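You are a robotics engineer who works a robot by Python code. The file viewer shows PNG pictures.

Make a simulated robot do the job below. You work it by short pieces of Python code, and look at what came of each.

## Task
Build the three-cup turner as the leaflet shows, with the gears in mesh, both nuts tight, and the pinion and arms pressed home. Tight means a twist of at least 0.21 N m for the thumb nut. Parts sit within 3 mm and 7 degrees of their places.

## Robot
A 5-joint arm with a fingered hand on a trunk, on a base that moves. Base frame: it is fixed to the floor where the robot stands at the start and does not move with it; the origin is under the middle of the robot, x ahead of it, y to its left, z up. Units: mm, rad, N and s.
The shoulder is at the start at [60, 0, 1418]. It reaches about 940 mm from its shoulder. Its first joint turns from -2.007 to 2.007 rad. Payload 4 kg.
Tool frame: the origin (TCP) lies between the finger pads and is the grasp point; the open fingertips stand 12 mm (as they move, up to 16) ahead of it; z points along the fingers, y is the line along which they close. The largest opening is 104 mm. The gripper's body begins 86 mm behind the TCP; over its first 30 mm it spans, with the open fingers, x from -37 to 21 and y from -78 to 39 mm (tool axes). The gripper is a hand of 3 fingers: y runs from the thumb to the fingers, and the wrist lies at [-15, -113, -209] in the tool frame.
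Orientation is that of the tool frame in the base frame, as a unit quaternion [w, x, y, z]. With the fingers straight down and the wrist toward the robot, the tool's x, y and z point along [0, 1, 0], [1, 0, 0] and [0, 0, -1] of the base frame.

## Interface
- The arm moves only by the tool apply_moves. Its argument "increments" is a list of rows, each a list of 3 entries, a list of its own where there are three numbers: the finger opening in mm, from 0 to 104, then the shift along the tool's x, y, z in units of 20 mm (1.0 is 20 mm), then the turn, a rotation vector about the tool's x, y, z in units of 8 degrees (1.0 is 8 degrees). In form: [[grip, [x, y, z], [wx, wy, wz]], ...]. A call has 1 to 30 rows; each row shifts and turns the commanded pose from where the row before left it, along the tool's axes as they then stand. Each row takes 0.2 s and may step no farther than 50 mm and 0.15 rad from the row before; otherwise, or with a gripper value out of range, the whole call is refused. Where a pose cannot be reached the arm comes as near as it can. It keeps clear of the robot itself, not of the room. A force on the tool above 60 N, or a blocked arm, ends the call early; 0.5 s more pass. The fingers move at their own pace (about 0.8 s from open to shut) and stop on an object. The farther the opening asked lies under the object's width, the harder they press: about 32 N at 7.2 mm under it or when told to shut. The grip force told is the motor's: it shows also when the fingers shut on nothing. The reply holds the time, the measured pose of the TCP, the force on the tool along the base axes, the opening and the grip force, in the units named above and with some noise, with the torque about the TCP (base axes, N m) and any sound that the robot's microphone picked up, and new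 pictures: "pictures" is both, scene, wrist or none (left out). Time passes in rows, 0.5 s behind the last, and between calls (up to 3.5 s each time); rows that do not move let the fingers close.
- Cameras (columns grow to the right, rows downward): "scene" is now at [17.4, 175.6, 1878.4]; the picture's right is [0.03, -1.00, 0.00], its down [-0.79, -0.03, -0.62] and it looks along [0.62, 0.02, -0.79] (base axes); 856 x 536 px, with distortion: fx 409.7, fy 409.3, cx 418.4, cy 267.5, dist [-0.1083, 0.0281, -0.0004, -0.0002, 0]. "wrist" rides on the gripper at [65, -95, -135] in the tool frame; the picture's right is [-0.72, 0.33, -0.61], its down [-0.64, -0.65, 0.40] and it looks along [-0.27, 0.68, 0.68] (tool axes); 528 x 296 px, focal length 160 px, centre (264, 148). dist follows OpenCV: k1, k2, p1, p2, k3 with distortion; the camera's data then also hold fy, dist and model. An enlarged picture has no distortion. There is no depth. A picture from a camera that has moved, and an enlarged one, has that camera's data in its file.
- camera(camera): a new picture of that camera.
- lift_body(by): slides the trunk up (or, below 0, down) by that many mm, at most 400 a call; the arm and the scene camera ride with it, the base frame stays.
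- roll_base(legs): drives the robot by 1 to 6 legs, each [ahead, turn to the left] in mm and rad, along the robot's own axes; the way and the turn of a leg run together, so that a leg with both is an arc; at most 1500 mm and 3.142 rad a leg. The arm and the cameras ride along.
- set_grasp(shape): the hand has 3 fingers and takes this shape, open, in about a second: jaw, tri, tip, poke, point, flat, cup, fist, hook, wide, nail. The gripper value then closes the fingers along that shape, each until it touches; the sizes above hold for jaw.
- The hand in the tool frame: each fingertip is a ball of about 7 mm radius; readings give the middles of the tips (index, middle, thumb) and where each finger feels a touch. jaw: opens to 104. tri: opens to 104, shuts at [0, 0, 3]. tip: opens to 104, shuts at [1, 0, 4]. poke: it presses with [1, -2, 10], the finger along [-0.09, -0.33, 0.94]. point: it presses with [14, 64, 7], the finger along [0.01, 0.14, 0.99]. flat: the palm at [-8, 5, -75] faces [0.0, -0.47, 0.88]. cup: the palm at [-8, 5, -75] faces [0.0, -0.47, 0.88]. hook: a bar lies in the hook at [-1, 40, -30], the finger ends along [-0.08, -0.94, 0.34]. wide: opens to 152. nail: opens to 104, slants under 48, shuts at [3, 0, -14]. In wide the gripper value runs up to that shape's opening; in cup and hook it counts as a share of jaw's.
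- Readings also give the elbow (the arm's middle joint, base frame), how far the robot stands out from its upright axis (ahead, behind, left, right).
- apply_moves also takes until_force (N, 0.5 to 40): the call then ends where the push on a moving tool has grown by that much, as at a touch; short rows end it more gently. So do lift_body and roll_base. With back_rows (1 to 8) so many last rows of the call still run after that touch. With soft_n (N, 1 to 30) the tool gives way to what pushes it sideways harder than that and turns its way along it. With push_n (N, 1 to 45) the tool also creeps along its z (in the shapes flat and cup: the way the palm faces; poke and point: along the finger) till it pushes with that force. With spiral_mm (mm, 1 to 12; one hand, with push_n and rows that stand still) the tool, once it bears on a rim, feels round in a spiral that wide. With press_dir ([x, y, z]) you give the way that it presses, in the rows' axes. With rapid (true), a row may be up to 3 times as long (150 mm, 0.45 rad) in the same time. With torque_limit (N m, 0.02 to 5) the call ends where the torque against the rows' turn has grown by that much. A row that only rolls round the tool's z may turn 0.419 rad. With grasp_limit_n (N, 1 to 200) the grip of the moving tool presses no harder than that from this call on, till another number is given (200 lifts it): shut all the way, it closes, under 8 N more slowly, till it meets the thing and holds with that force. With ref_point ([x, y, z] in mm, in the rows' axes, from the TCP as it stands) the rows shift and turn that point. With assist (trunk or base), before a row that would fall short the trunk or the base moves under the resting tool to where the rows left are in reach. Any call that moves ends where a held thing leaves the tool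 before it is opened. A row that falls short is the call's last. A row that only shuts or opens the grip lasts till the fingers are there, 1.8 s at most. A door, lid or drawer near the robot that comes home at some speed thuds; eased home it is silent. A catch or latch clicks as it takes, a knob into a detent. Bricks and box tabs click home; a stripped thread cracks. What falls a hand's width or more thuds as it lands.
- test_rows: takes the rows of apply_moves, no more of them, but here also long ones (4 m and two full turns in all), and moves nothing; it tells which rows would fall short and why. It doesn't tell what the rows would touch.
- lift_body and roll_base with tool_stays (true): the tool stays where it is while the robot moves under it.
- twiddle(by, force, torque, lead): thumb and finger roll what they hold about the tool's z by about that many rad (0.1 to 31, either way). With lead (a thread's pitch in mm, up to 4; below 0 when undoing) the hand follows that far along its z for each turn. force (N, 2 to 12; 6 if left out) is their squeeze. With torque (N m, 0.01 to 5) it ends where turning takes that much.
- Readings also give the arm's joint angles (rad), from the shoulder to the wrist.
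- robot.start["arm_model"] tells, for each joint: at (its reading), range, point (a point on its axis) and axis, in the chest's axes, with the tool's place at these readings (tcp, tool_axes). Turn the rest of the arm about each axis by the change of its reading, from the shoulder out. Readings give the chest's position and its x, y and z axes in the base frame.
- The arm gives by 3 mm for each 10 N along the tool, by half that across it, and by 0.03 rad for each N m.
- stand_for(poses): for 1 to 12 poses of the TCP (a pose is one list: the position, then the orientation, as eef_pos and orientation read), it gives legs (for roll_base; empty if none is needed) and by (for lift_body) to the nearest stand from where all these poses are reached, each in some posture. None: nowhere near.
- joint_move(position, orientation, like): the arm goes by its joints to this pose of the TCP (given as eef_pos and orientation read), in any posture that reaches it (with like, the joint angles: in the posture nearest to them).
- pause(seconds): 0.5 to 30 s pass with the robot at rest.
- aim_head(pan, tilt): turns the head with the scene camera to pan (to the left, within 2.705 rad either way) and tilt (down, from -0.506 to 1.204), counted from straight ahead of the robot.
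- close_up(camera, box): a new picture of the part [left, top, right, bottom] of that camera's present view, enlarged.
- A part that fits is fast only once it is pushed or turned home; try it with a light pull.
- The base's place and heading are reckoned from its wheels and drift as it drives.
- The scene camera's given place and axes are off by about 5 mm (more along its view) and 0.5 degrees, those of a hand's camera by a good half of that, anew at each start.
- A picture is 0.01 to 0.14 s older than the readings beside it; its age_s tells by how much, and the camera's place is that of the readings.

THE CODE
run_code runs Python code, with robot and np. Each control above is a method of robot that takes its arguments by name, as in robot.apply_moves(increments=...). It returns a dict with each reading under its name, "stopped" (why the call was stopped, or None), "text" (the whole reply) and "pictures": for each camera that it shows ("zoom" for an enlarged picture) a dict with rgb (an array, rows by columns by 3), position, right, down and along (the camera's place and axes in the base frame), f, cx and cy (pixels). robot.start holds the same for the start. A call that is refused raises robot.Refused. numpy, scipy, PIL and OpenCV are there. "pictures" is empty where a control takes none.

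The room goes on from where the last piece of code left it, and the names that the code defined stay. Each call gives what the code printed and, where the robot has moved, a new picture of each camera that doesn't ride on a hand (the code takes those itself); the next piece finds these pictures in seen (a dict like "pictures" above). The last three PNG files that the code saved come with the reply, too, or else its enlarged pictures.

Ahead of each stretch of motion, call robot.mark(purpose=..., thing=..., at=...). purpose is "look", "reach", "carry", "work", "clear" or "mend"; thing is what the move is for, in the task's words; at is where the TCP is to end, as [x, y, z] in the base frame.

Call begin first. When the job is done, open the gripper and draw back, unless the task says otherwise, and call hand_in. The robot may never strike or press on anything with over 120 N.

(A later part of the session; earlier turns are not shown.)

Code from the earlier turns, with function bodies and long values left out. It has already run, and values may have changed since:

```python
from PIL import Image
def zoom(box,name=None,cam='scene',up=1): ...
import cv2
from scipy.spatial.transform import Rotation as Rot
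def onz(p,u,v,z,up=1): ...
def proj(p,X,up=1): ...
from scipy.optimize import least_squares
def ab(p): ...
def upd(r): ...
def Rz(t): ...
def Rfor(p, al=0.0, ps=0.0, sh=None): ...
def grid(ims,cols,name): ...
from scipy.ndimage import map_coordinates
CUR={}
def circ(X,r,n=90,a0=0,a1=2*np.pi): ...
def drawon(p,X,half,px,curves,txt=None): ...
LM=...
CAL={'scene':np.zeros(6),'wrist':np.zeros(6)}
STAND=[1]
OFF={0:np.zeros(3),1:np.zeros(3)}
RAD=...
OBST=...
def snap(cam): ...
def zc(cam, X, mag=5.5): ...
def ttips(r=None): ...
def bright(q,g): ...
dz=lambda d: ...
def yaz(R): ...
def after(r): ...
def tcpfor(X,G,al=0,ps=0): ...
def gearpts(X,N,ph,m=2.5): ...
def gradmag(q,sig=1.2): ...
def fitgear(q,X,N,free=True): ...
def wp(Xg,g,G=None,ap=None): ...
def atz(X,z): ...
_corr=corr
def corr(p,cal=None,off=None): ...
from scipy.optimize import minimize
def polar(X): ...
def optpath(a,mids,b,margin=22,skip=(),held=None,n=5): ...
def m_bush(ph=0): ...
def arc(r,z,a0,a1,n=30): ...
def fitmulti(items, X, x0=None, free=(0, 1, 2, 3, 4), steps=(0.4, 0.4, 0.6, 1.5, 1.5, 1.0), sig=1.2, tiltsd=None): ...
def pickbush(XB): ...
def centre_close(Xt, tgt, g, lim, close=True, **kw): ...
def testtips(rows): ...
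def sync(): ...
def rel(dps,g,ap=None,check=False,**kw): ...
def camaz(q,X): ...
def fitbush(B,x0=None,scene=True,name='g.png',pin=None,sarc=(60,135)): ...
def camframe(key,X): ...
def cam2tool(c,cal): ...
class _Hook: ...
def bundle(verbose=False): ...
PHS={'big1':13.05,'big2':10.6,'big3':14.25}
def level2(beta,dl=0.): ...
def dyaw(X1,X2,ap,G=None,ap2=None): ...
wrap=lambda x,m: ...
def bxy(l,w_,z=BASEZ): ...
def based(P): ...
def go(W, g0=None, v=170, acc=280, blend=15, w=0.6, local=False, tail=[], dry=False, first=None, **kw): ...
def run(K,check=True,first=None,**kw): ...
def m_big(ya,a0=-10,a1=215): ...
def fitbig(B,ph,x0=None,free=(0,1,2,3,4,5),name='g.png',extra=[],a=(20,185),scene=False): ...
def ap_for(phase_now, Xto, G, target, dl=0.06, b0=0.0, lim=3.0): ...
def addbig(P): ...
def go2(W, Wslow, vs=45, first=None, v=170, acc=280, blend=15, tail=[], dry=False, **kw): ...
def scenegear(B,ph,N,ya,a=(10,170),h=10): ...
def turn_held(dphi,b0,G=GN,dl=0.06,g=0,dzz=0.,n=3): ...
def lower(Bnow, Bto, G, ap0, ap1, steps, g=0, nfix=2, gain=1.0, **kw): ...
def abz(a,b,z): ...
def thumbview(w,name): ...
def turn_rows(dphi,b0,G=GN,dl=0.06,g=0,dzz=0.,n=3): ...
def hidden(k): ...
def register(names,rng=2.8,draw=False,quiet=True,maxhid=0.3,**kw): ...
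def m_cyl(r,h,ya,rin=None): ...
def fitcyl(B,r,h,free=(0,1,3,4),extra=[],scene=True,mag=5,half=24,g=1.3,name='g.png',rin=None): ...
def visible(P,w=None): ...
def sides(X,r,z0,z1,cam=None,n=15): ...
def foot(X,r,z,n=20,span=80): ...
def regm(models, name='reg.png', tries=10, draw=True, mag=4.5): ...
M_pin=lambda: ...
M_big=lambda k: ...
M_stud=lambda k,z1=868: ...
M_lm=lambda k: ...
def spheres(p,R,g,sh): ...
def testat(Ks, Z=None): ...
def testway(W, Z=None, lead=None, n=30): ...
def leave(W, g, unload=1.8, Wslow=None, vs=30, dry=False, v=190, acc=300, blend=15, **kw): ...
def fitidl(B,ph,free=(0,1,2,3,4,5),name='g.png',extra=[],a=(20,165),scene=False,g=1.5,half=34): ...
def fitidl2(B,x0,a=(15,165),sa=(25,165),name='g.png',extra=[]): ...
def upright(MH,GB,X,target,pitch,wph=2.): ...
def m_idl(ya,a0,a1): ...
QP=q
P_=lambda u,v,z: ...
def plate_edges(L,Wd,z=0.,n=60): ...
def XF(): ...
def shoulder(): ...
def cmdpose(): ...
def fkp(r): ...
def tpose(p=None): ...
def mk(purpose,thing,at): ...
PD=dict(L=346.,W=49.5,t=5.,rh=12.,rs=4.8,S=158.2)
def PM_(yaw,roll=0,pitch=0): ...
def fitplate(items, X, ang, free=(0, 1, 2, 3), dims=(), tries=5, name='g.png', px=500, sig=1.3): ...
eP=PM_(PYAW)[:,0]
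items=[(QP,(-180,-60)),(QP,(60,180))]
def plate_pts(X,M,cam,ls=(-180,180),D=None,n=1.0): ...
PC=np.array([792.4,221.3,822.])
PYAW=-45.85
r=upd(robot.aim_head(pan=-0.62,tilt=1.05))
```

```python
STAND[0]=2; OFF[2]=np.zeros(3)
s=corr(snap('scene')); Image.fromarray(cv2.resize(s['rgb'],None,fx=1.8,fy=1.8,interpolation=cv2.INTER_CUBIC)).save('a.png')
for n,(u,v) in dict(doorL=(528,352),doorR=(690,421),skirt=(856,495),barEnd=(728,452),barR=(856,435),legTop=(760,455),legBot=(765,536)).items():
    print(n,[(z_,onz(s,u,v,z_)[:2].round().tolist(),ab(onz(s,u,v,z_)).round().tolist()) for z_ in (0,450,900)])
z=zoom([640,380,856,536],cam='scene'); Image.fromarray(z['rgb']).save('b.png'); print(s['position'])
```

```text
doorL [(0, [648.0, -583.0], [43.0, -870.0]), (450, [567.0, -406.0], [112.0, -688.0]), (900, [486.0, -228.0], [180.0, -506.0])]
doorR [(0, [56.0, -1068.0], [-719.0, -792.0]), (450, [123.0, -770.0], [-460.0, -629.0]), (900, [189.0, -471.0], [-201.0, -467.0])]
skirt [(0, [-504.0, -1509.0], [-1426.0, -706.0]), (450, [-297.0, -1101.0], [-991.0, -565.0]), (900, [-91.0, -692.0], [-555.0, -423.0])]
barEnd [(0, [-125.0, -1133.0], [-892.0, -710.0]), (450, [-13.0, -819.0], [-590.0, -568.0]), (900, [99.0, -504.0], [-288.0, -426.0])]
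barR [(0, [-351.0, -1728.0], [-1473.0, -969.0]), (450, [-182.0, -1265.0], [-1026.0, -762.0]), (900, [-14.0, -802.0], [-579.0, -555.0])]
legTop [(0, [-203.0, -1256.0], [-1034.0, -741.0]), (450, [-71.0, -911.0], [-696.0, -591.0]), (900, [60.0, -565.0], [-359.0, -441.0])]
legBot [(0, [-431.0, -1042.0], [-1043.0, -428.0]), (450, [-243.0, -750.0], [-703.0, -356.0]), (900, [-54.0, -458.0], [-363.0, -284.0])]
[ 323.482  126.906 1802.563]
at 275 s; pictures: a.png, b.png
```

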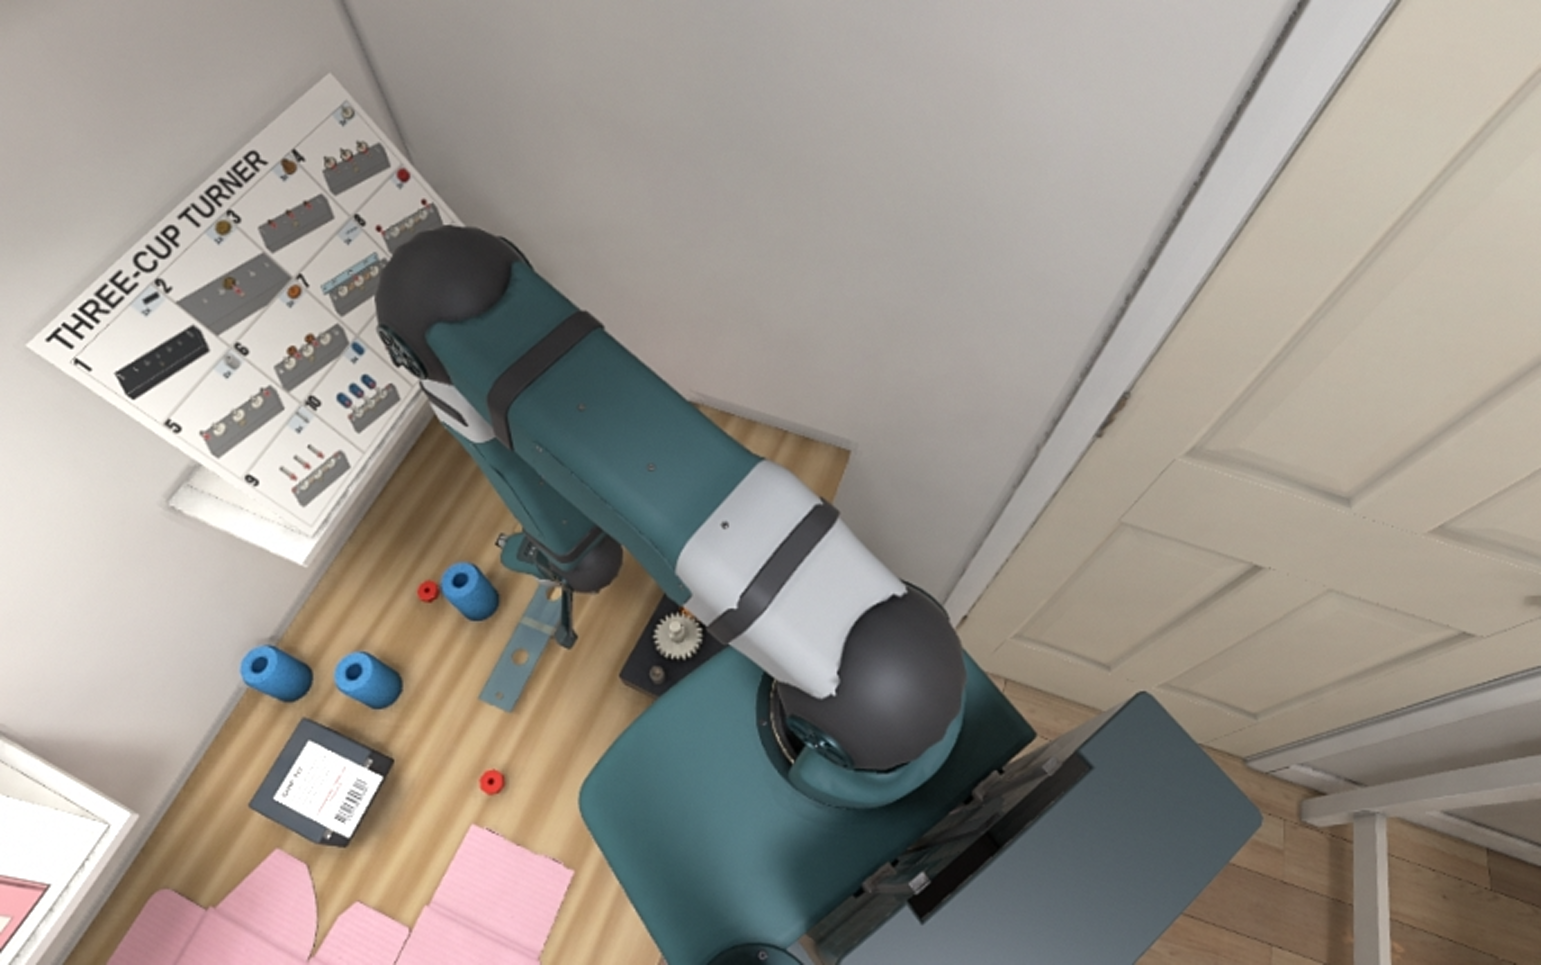

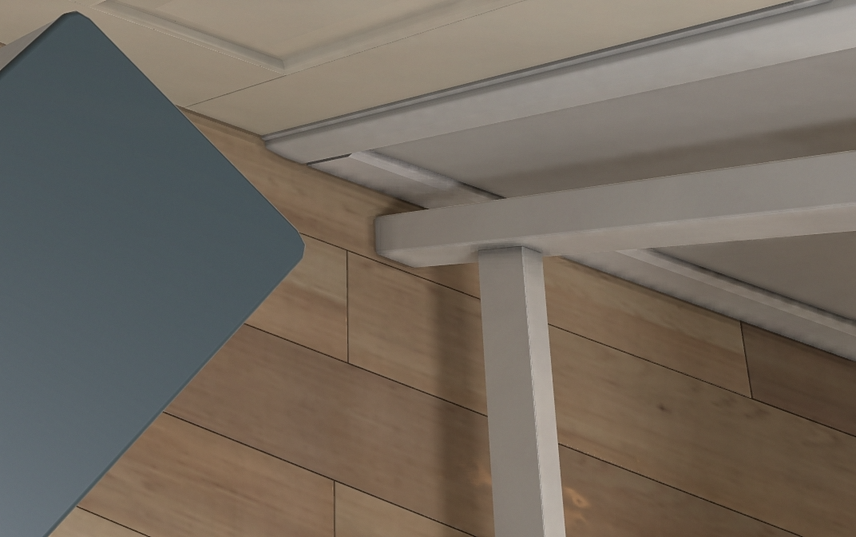

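```python
r=upd(robot.roll_base(legs=[[0,0.82]])); print(r['text']); after(r)
STAND[0]=3; OFF[3]=np.zeros(3); s=snap('scene'); snap('wrist')
im=cv2.resize(s['rgb'],None,fx=1.8,fy=1.8,interpolation=cv2.INTER_CUBIC); q=corr(s)
for k in ['P0','P6','nutA','nutB','foam1','foam2','foam3','arm1','arm2','arm3']:
    u,v=proj(q,LM[k]); cv2.circle(im,(int(u*1.8),int(v*1.8)),2,(0,255,0),-1)
Image.fromarray(im).save('a.png')
```

```text
clock: 278.0
eef_pos: [491.9, 459.1, 901.9]
orientation: [0.11, -0.006, 0.994, -0.001]
contact_force: [-0.4, 0.1, 0.1]
ft_torque: [0.0, 0.0, -0.01]
opening: 101.5
gripper_force: 0.0
shape: jaw
fingertips: [[6.0, 58.9, 2.7], [-11.0, 59.3, 3.7], [0.8, -60.2, 2.3]]
joint angles: [-0.291, 1.129, 0.0, 2.159, 0.0, -0.82, -0.356]
elbow: [465.6, 362.4, 1463.6]
trunk travel left (down, up): [-868.0, 122.0]
robot x, y, heading: [346.2, -0.9, 1.005]
stands out: [538.0, 286.0, 326.0, 326.0]
chest position: [347.8, -0.8, 1354.5]
chest axes: [[0.5341, 0.8455, -0.0002], [-0.8455, 0.5341, 0.0001], [0.0002, 0.0001, 1.0]]
head pan, tilt: [-0.62, 1.051]
at 278 s; pictures: scene, a.png
```

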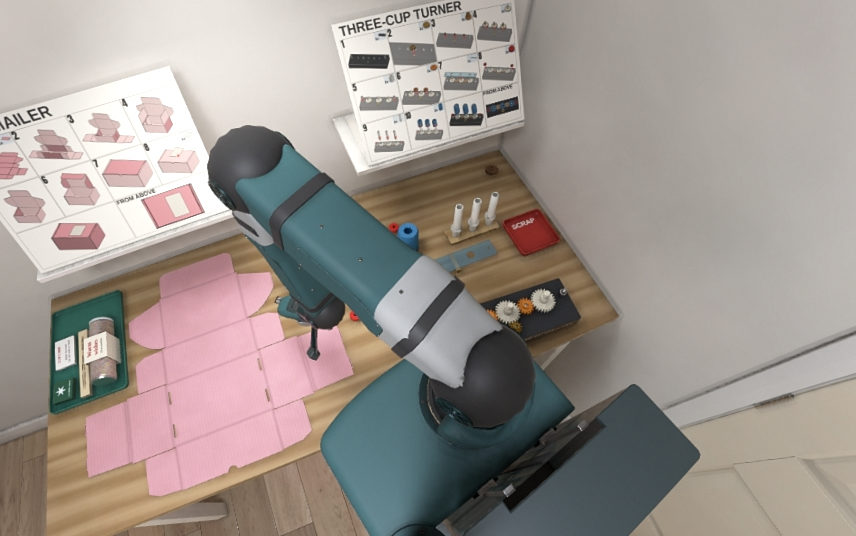

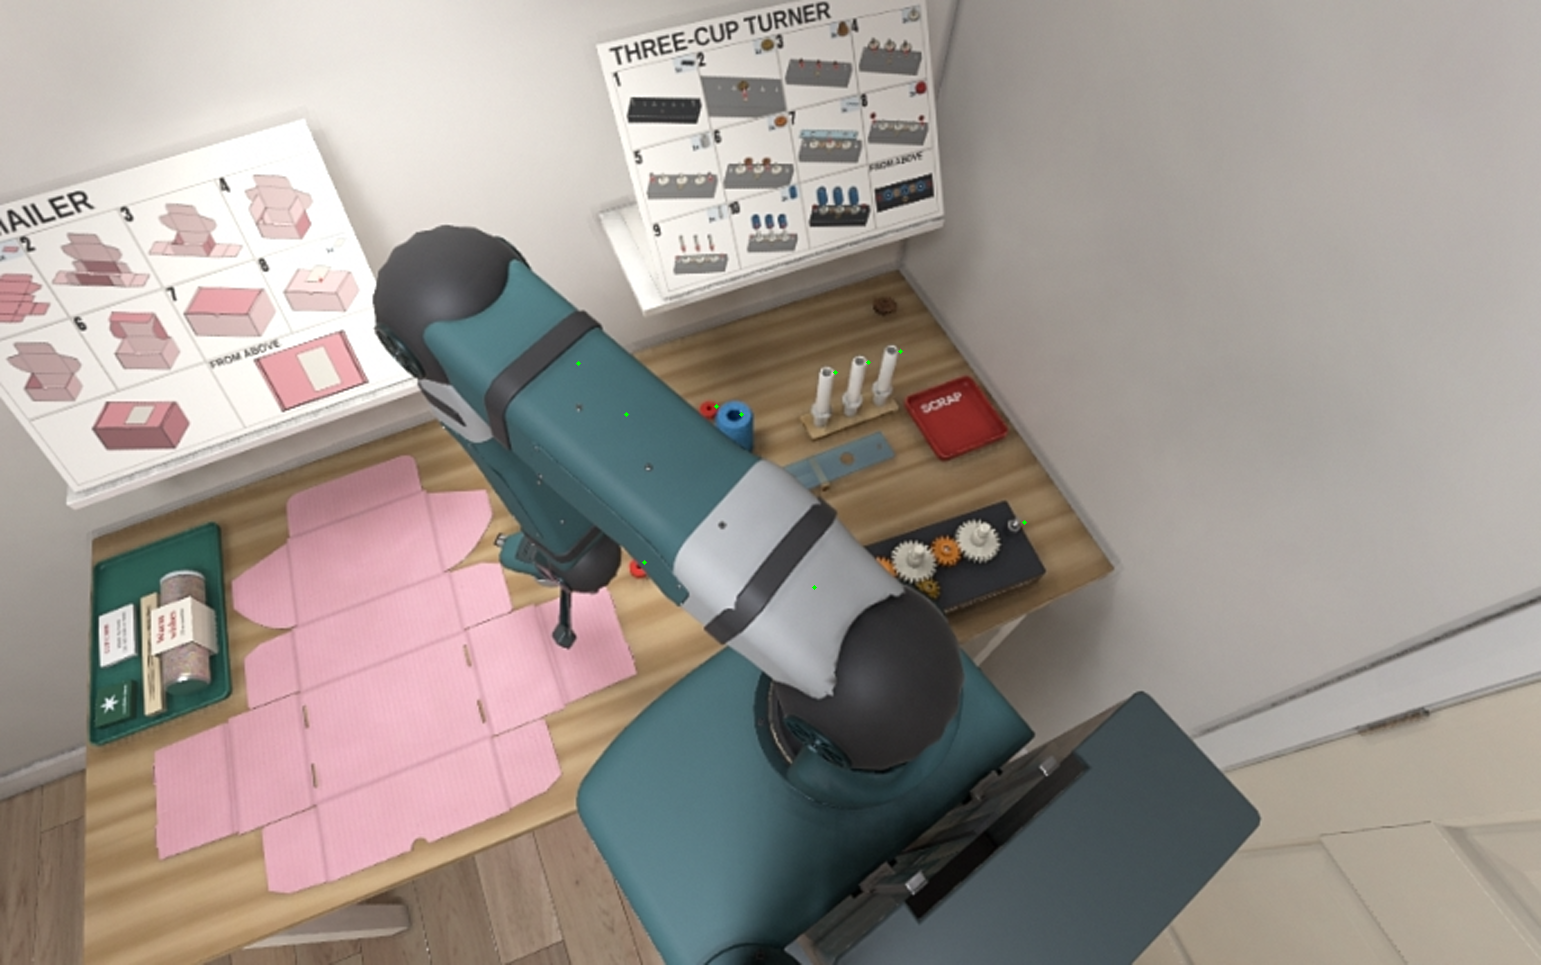

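```python
def locate(names,rng=(10,10,30),cam='scene',n=2500):
    st=STAND[0]; it=[]
    for k in names:
        if isinstance(k,str): P=circ(LM[k],RAD[k],40)
        else: P=k
        z=zc(cam,P.mean(0),5.5)
        if z is not None: it.append((z,P))
    o0=OFF[st].copy(); off=dict(OFF); Gs={sg:[] for sg in(5,1.3)}
    for sg in Gs:
        for z,P in it: G=gradmag(z,sg); Gs[sg].append(np.minimum(G/np.percentile(G,97),1.4))
    def parts(o,sg):
        off[st]=o; out=[]
        for (z,P),G in zip(it,Gs[sg]): uv=proj(_corr(z,CAL,off),P); out.append(map_coordinates(G,[uv[:,1],uv[:,0]],order=1,cval=0).mean())
        return np.array(out)
    rs=np.random.RandomState(0); C=o0+np.vstack([np.zeros(3),rs.uniform(-1,1,(n,3))*rng]); C=C[np.argsort([-parts(c,5).sum() for c in C])[:10]]; best=None
    for y in C:
        for sg,k in((5,1.),(1.3,0.3)): s=minimize(lambda o:-parts(o,sg).sum(),y,method='Nelder-Mead',options={'initial_simplex':np.vstack([y,y+np.diag([1,1,3.])*k]),'xatol':0.01,'fatol':1e-4}); y=s.x
        if best is None or s.fun<best.fun: best=s
    OFF[st]=best.x; print('stand',st,best.x.round(2),parts(best.x,1.3).round(2))
    grid([drawon(bright(corr(z),1.3),P.mean(0),max(14,0.55*np.linalg.norm(np.ptp(P,axis=0))),300,[(P,(0,255,0))]) for z,P in it],5,'loc.png')
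G5=lambda k,N=24,z_=859.0:gearpts(atz(LM[k],z_),N,PHS[k])
OFF[3]=np.array([0.,-3,-20]); locate(['P6','nutA','nutB','foam3','arm1','arm2','arm3',G5('P5'),G5('P3')],rng=(12,12,25))
X=atz(LM['P4'],859.3); q=corr(zc('scene',X,6)); ph,Xg,s_=fitgear(q,X,16); print(ph,Xg-X,s_); PHS['P4']=ph
grid([drawon(q,X,70,900,[(gearpts(Xg,16,ph),(0,255,0))])],1,'g.png'); print(shoulder())
```

```text
stand 3 [  2.25  -5.36 -19.88] [0.94 1.4  0.93 1.4  1.4  1.39 1.4  1.27 1.37]
8.471975543696527 [ 0.078 -0.339  0.   ] 1.37
[ 381.144   48.959 1354.488]
at 278 s; pictures: loc.png, g.png
```

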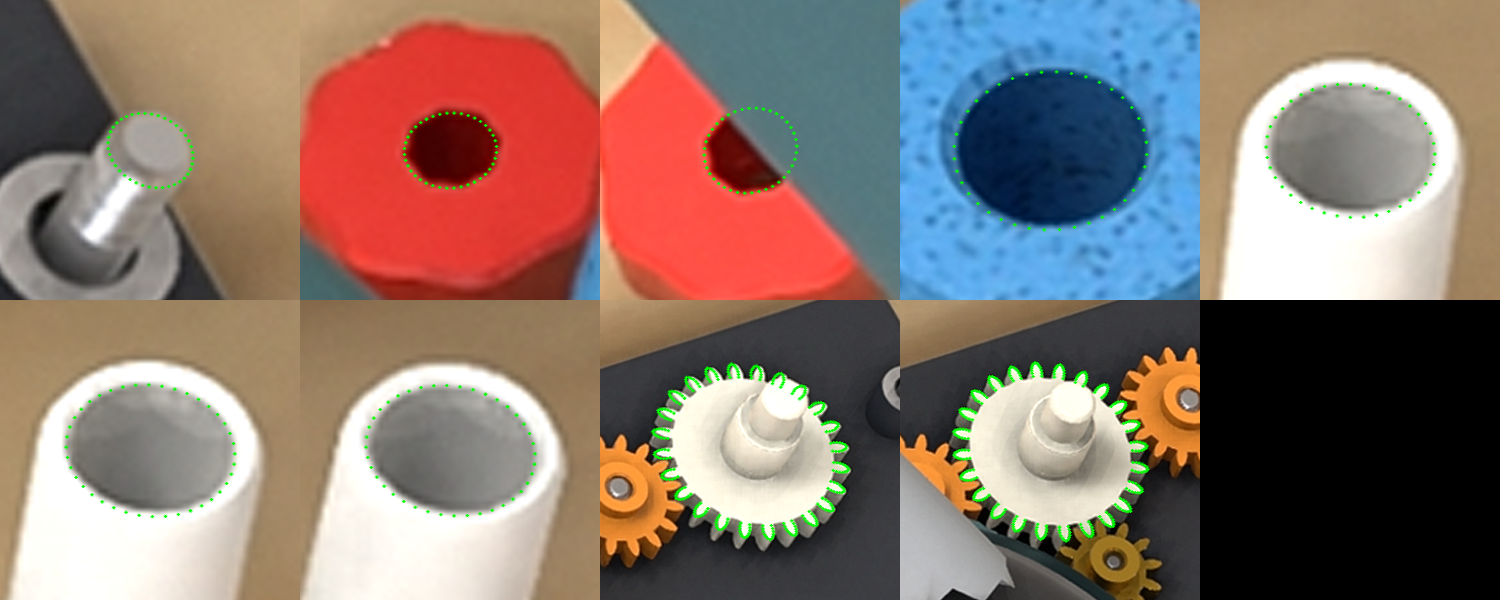

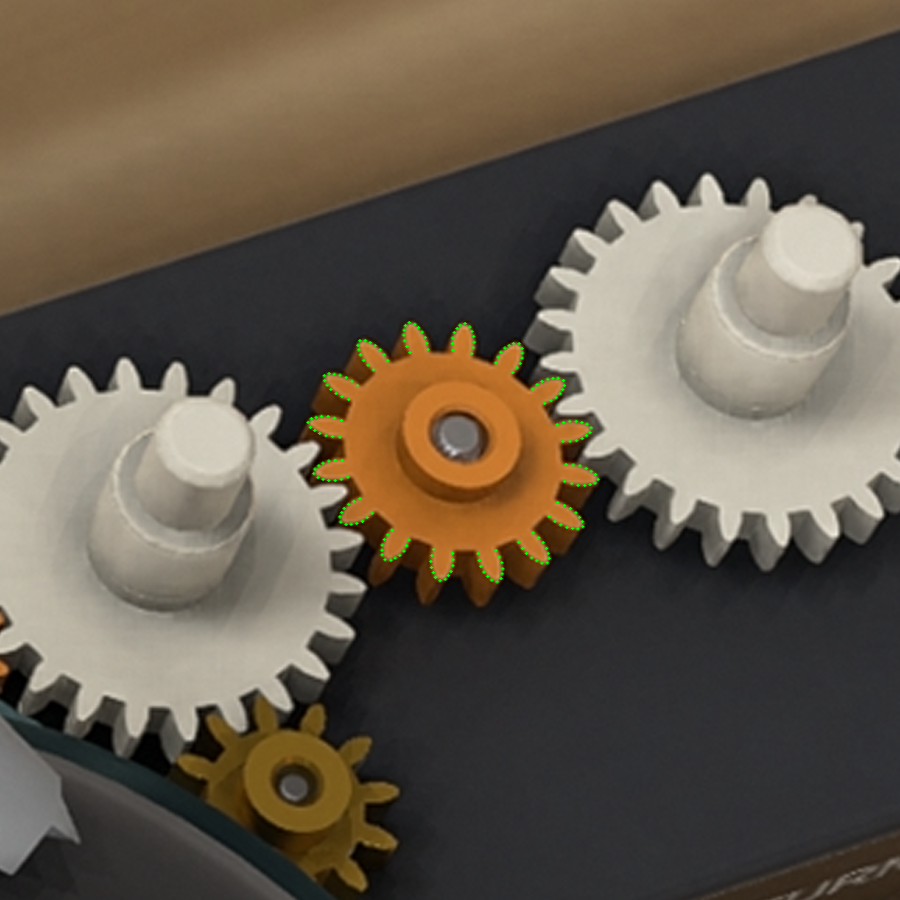

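```python
def ap_yaw(X,G,yaw,dl=0.,sh=None):
    def f(ap):
        p=np.array(X,float)
        for _ in range(4): R=Rfor(p,*ap,sh=sh); p=np.array(X)-R@G
        return [wrap(yaz(R)-yaw,360),np.degrees(R[2,1]-np.sin(dl))]
    return tuple(least_squares(f,[0,0]).x)
GPL=np.array([0,-0.5,-0.6]); XM=PC-dz(2.7); TP=ap_yaw(XM,GPL,PYAW+90); Rk=Rfor(tcpfor(XM,GPL,*TP),*TP); print(np.degrees(TP),np.degrees(np.arcsin(Rk[2,0])))
W=[wp(np.array([660,320,895]),80,G=GPL,ap=TP),wp(atz(XM,880)+[-12,10,0],68,G=GPL,ap=TP),wp(atz(XM,842),66,G=GPL,ap=TP)]
Q=go2(W,wp(XM,66,G=GPL,ap=TP),vs=35,dry=True,v=200,acc=300)
r=go2(W,wp(XM,66,G=GPL,ap=TP),vs=35,v=200,acc=300); TL=TP
snap('wrist'); eP=PM_(PYAW)[:,0]; items=[]
for l,ls in [(-150,(-180,-125)),(-100,(-125,-70)),(-20,(-42,14))]:
    z=zc('wrist',PC+l*eP,3.2)
    if z is not None: items.append((corr(z),ls))
Xw,a_w,_=fitplate(items,PC,(PYAW,0,0),free=(0,1,2,3)); p,R=tpose(); print('centre in tool',(R.T@(Xw-dz(2.7)-p)).round(2),'yaw',yaz(R)-90-a_w[0],ttips().round(1))
Image.fromarray(cv2.resize(CUR['wrist']['rgb'],None,fx=2.5,fy=2.5,interpolation=cv2.INTER_CUBIC)).save('w.png')
```

```text
[  3.167 -26.779] -16.893541833050918
18 ({'foam3': (18.9, 11, 4), 'table': (32.9, 17, 15), 'plate': (-6.8, 17, 10)}, 368, 463)
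every row is in reach
18 ({'foam3': (18.9, 11, 4), 'table': (32.9, 17, 15), 'plate': (-6.8, 17, 10)}, 368, 463)
{'clock': 281.8, 'eef_pos': [788.0, 231.3, 819.1], 'contact_force': [0.2, -0.3, 0.4], 'ft_torque': [-0.02, 0.02, 0.04], 'opening': 67.0, 'gripper_force': 0.1, 'fingertips': [[6.2, 40.2, 4.1], [-10.9, 40.3, 4.4], [-0.8, -40.0, 2.8]], 'joint angles': [0.585, 1.388, 0.0, 1.904, 0.0, -0.85, -0.464], 'chest position': [347.7, -0.9, 1354.5], 'stopped': None}
  > joints allow a turn about the tool's z of: [0.0, 0.0]
   seen [791.85 222.25 819.38] fk [792.83 221.57 818.38] cmd [792.88 221.52 818.73] tilt [ 2.   1.6 -1.6]
plate [792.09 221.99 822.48] [-45.81   0.     0.  ] {} 1.12
centre in tool [-0.46 -0.01 -0.28] yaw -0.13184253211158392 [[817.4 253.6 813.7]
 [829.  241.9 818.3]
 [764.2 193.3 816.9]]
at 282 s; pictures: scene, g.png, w.png
```

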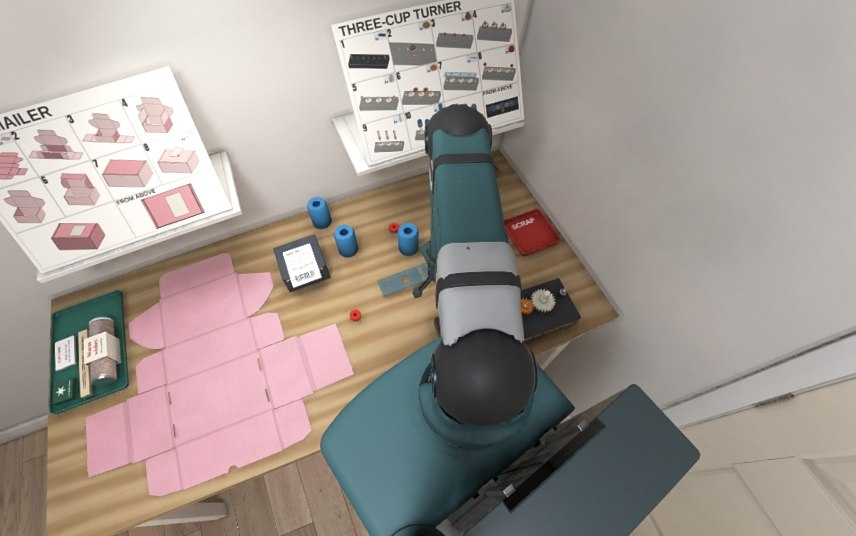

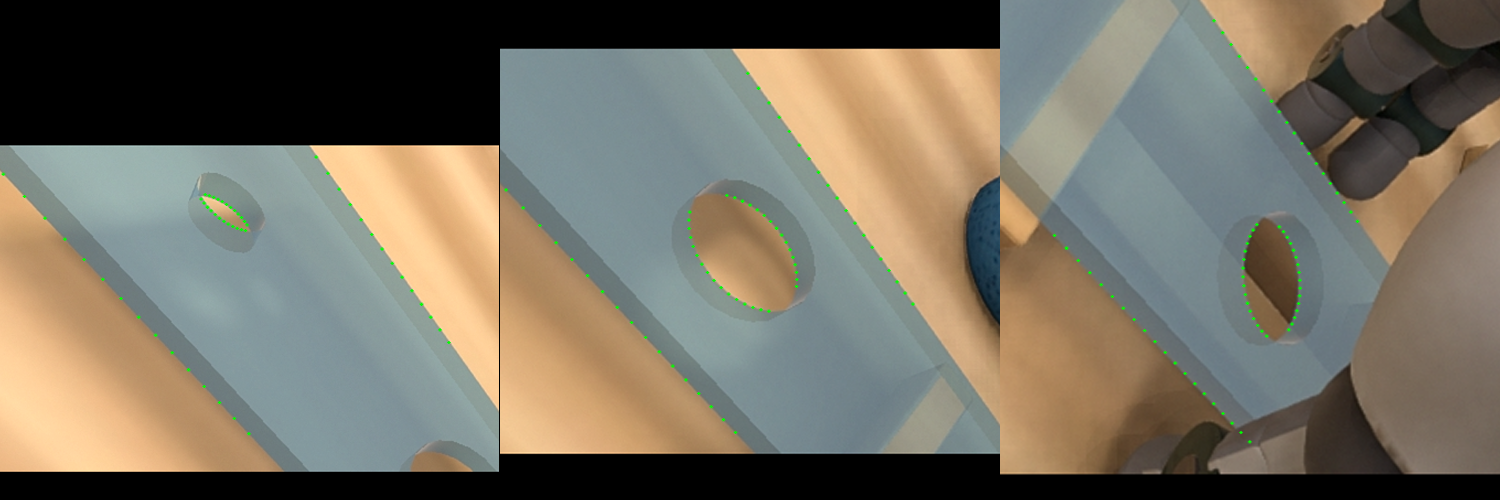

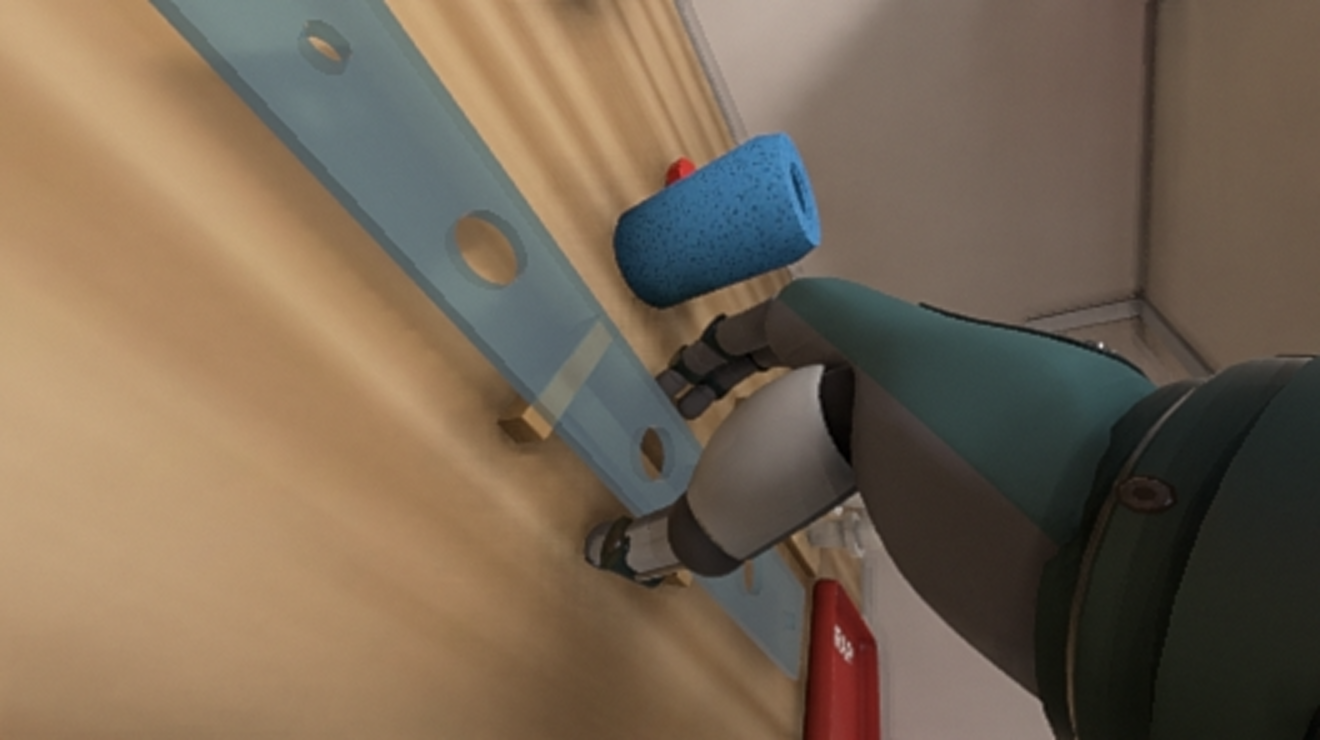

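```python
r=rel([[0,0,0],[0,0,0]],[56,0],grasp_limit_n=20)
def lookplate(X,ang,free=(0,1,2,3,4,5),right=True,name='g.png'):
    M=PM_(*ang); items=[]
    for l,ls,m in [(-150,(-180,-125),3.2),(-100,(-125,-70),3.2),(-30,(-65,14),3.2)]+([(135,(92,180),4.5)] if right else []):
        z=zc('wrist',X+l*M[:,0],m)
        if z is not None: items.append((corr(z),ls))
    Xw,a_w,_=fitplate(items,X,ang,free=free,name=name); p,R=tpose(); print('centre in tool',(R.T@(Xw-p)).round(2),'yaw in hand',round(a_w[0]-(yaz(R)-90),2)); return Xw,a_w
snap('wrist'); Xw,a_w=lookplate(PC,(PYAW,0,0))
```

```text
{'clock': 283.3, 'eef_pos': [787.9, 231.3, 819.1], 'contact_force': [0.0, -0.5, -0.6], 'ft_torque': [0.0, 0.0, 0.04], 'opening': 45.8, 'gripper_force': 20.0, 'fingertips': [[6.2, 27.3, 4.8], [-11.0, 30.0, 4.3], [0.5, -33.2, 2.2]], 'joint angles': [0.585, 1.388, 0.0, 1.904, 0.0, -0.85, -0.464], 'chest position': [347.7, -0.9, 1354.5], 'stopped': None}
  > mean force: [0.02, 0.16, 0.06]
  > touch: [[4.9, 23.6, 0.5], [-11.4, 23.8, 3.7], [-0.7, -25.9, 3.0]]
  > joints allow a turn about the tool's z of: [0.0, 0.0]
plate [790.89 220.75 822.5 ] [-45.14   0.67  -0.02] {} 1.01
centre in tool [-1.3  -1.73 -2.88] yaw in hand 0.8
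at 283 s; pictures: scene, g.png
```

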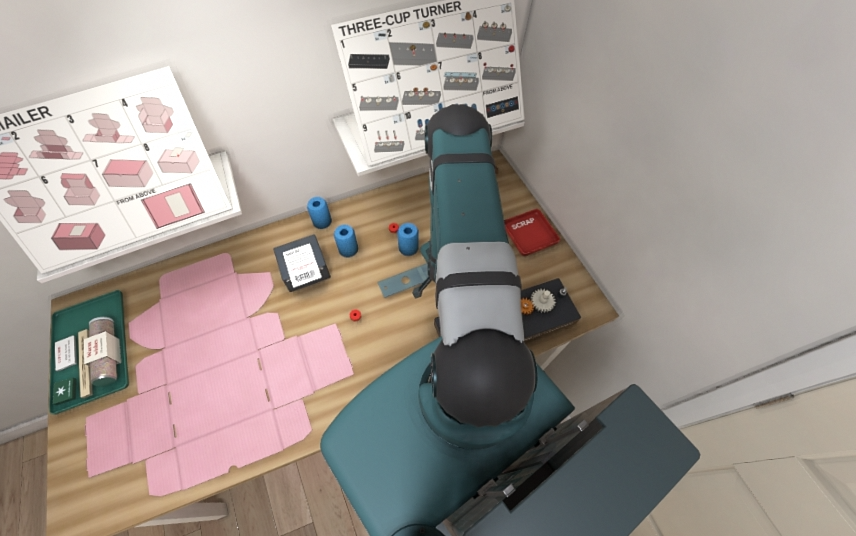

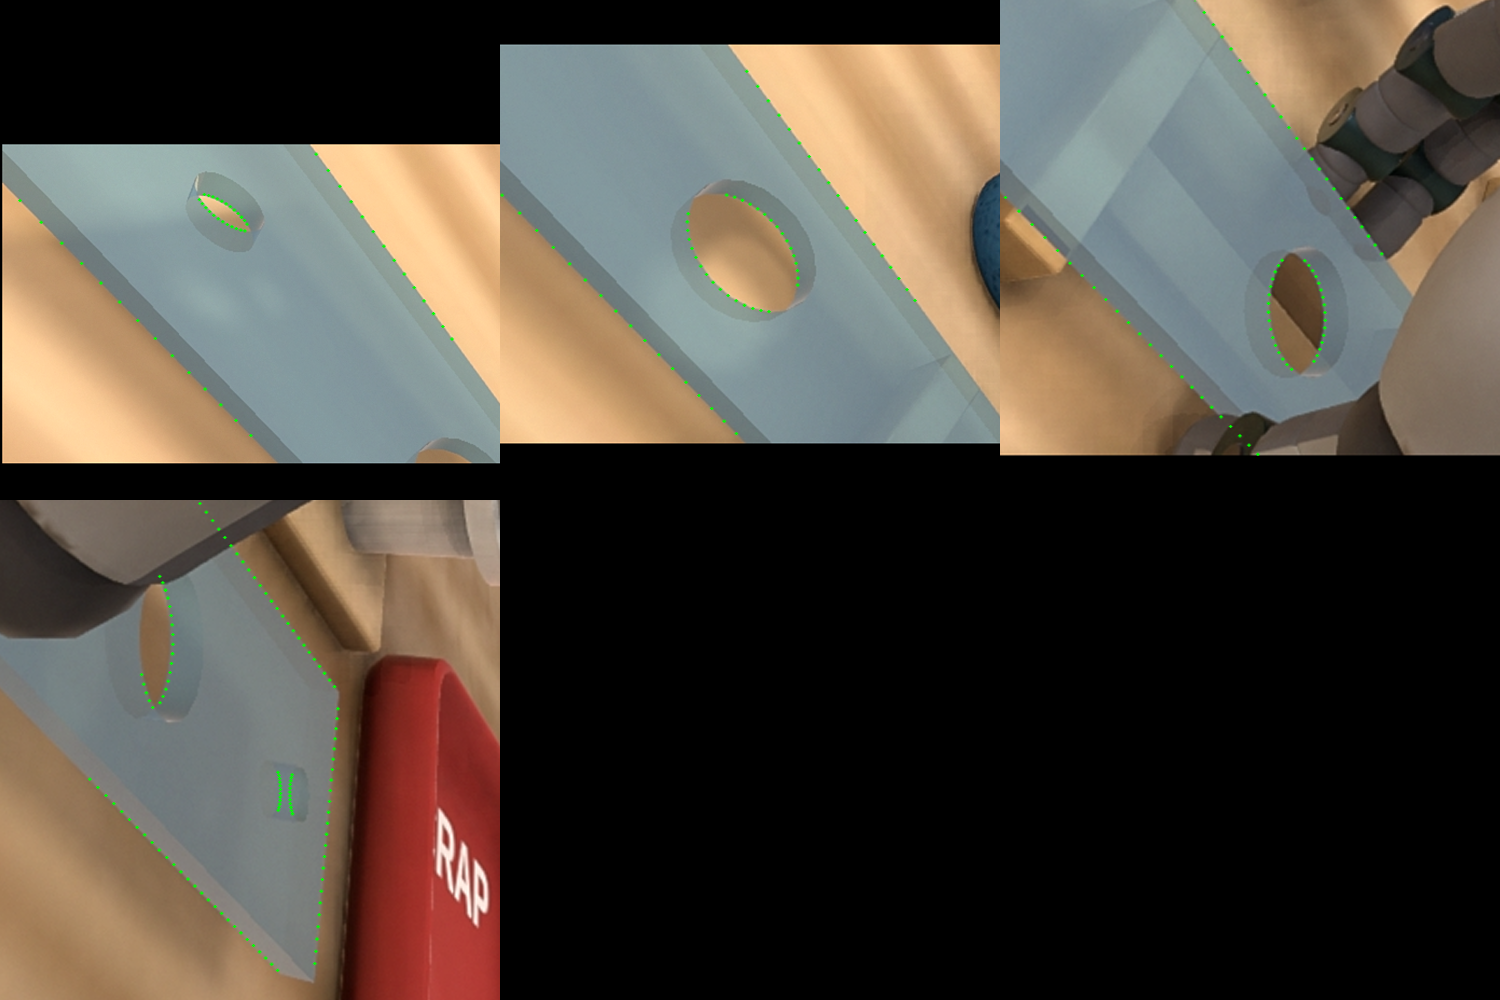

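```python
GP=R.T@(Xw-p) if False else None
p,R=tpose(); GPT=R.T@(Xw-p); MP=R.T@PM_(*a_w); OBST.pop('plate',None)
mk('carry','plate',atz(LM['P3'],870))
pc,Rc=sync(); r=go([list(pc+[0,0,100])+list(TL)+[0]],v=110,acc=130)
def angs(M):
    e=Rot.from_matrix(M).as_euler('ZXY',degrees=True); return np.array([e[0],e[1],e[2]])
snap('wrist'); p,R=tpose(); print(angs(PM_(10,3,2)),angs(R@MP)); Xw,a_w=lookplate(p+R@GPT,angs(R@MP))
```

```text
9 ({'foam3': (31.6, 0, 6), 'table': (35.5, 0, 15)}, 398, 462)
{'clock': 285.6, 'eef_pos': [786.7, 229.8, 919.2], 'contact_force': [-0.3, -0.2, -1.3], 'ft_torque': [0.02, 0.01, 0.0], 'opening': 40.1, 'gripper_force': 20.2, 'fingertips': [[5.9, 21.0, 3.4], [-11.2, 31.1, 4.4], [1.1, -27.3, 3.4]], 'joint angles': [0.585, 1.084, 0.0, 2.147, 0.0, -0.787, -0.466], 'chest position': [347.7, -0.9, 1354.5], 'stopped': None}
  > touch: [[4.6, 26.2, -9.5], [-10.4, 26.4, 4.6], [1.2, -22.8, 2.1]]
  > joints allow a turn about the tool's z of: [0.0, 0.0]
   seen [792.5  221.83 920.47] fk [791.28 220.81 918.61] cmd [793.07 221.74 918.85] tilt [ 0.5  0.3 -0.1]
[10.  3.  2.] [-45.033   0.673  -0.134]
plate [793.99 219.91 919.72] [-45.02  -2.69  -0.63] {} 0.48
centre in tool [-2.09 -0.27  1.42] yaw in hand 0.81
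at 286 s; pictures: scene, g.png
```

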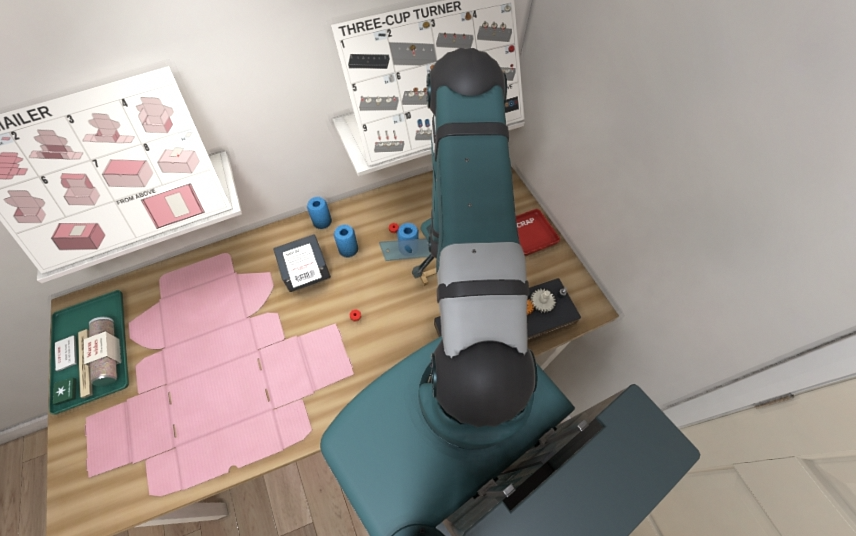

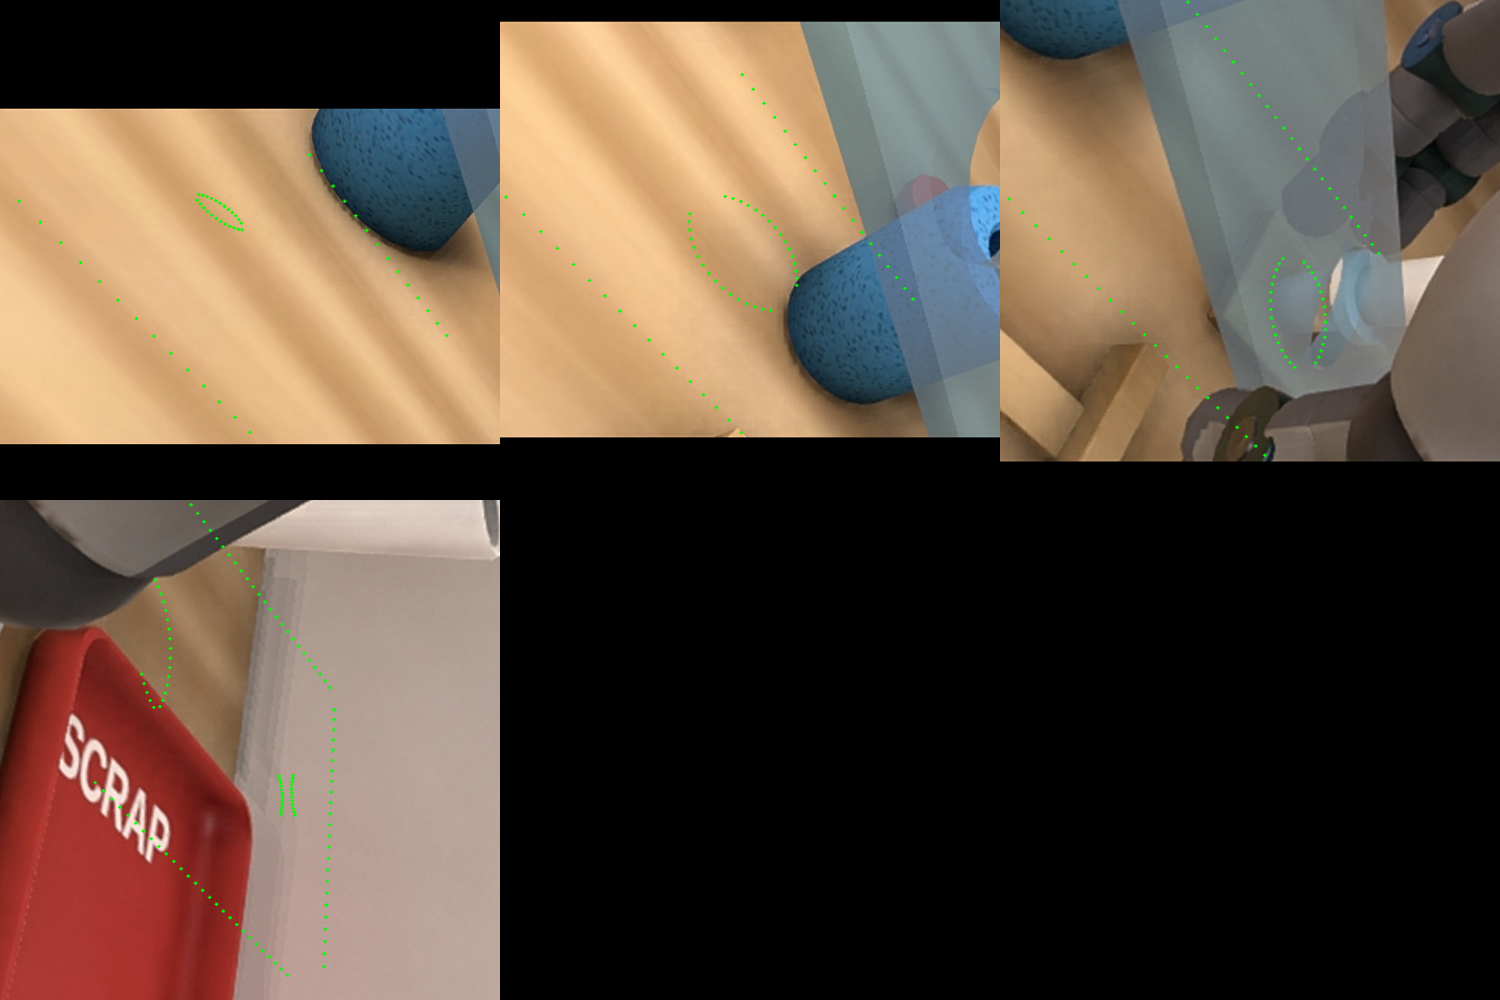

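```python
Image.fromarray(cv2.resize(CUR['wrist']['rgb'],None,fx=2.8,fy=2.8,interpolation=cv2.INTER_CUBIC)).save('w.png')
snap('scene'); z=zc('scene',p,3); Image.fromarray(cv2.resize(z['rgb'],None,fx=1.6,fy=1.6,interpolation=cv2.INTER_CUBIC)).save('a.png'); QS=corr(z)
```

```text
at 286 s; pictures: w.png, a.png
```

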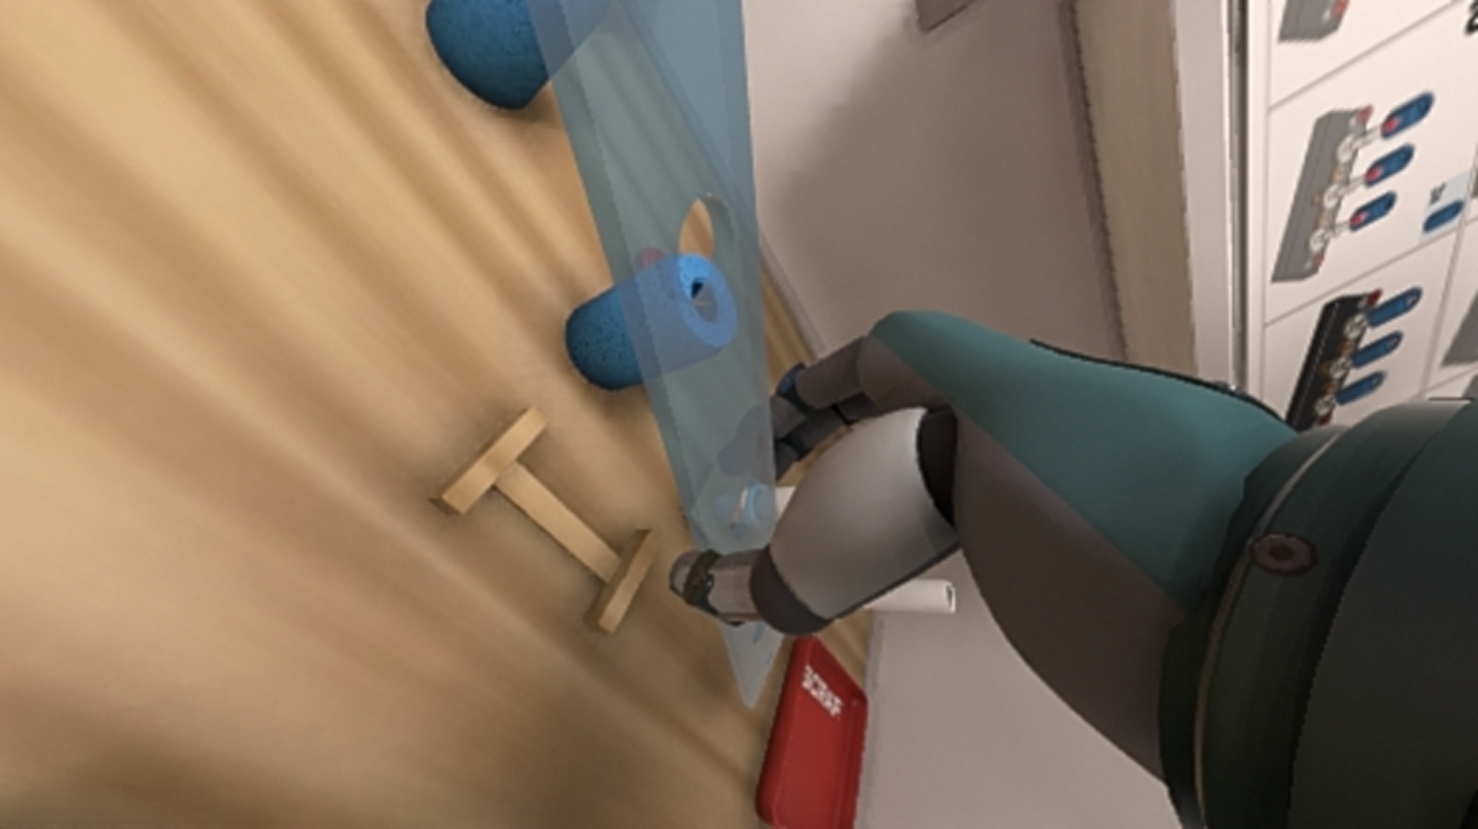

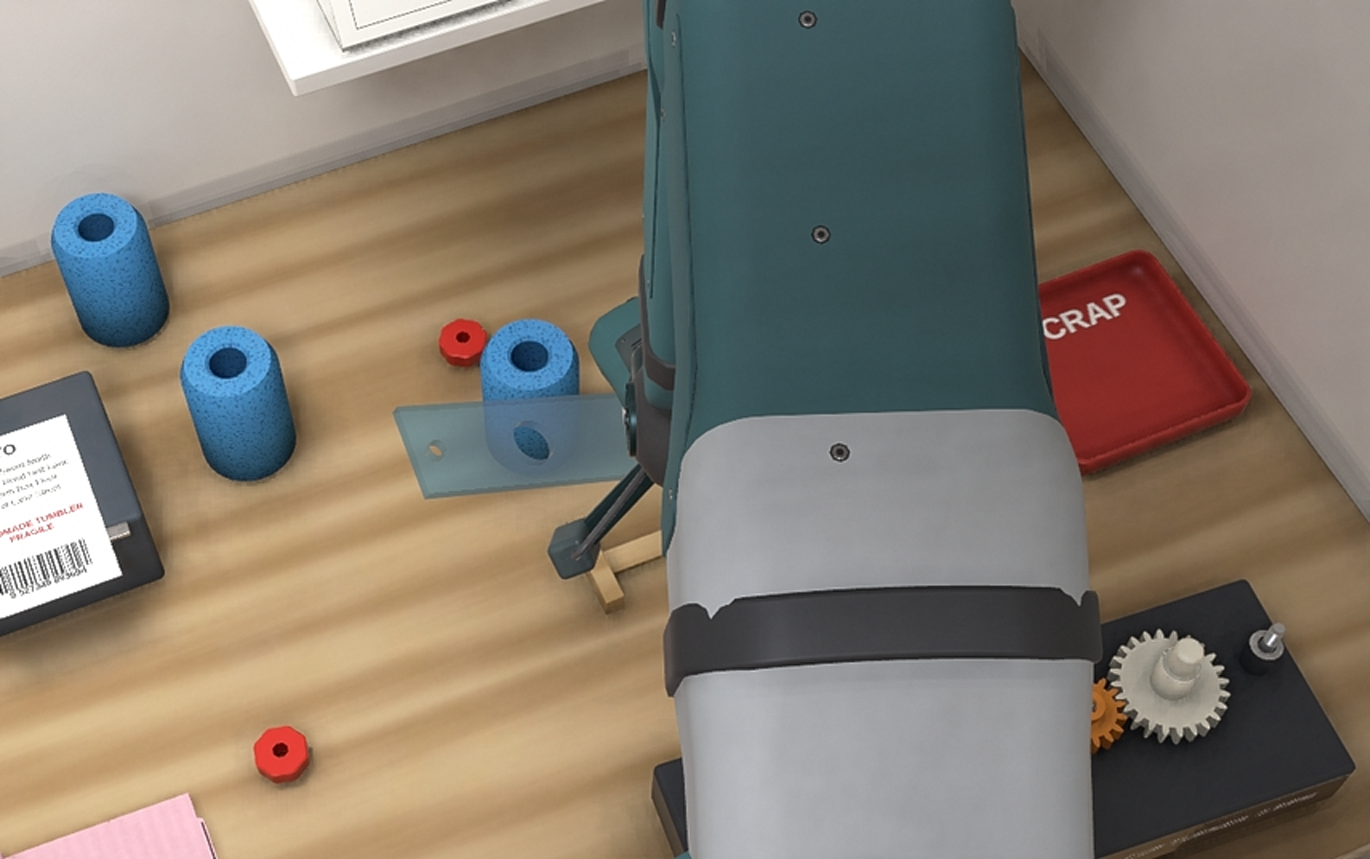

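```python
wq=corr(CUR['wrist'])
ob=[(QS,[-172.7,25,0],(399,407),1.6),(QS,[-172.7,-25,-2.7],(426,497),1.6),(QS,[-158.2,0,-2.7],(436,450),1.6),(QS,[-100,0,-2.7],(532,441),1.6),(wq,[-100,0,-2.7],(700,245),2.8),(wq,[0,0,-2.7],(746,508),2.8),(wq,[172.7,-25,-2.7],(752,708),2.8)]
def f(x): return np.concatenate([(proj(q,x[:3]+PM_(*x[3:])@np.array(P))-np.array(uv)/k)*(1 if q is QS else 3) for q,P,uv,k in ob])
s=least_squares(f,np.r_[p,-45,0,22]); print(s.x.round(1),s.fun.round(1))
Xw,a_w=lookplate(s.x[:3],s.x[3:]); M=PM_(*a_w)
print([(Xw+M@np.array([l,w_,-5.4])).round(0).tolist() for l in(-172.7,172.7) for w_ in(-25,25)])
```

```text
[792.6 219.3 930.1 -49.   10.4  27.3] [-2.  -0.8 -0.5  0.5 -1.   0.2 -0.7  0.1  0.8  0.4 -1.   1.6  0.5 -0.9]
plate [794.26 219.72 926.51] [-48.28   7.68  27.38] {} 0.84
centre in tool [-4.37 -0.21 -4.98] yaw in hand -2.44
[[665.0, 313.0, 997.0], [702.0, 346.0, 1004.0], [885.0, 98.0, 840.0], [922.0, 131.0, 846.0]]
at 286 s; pictures: g.png
```

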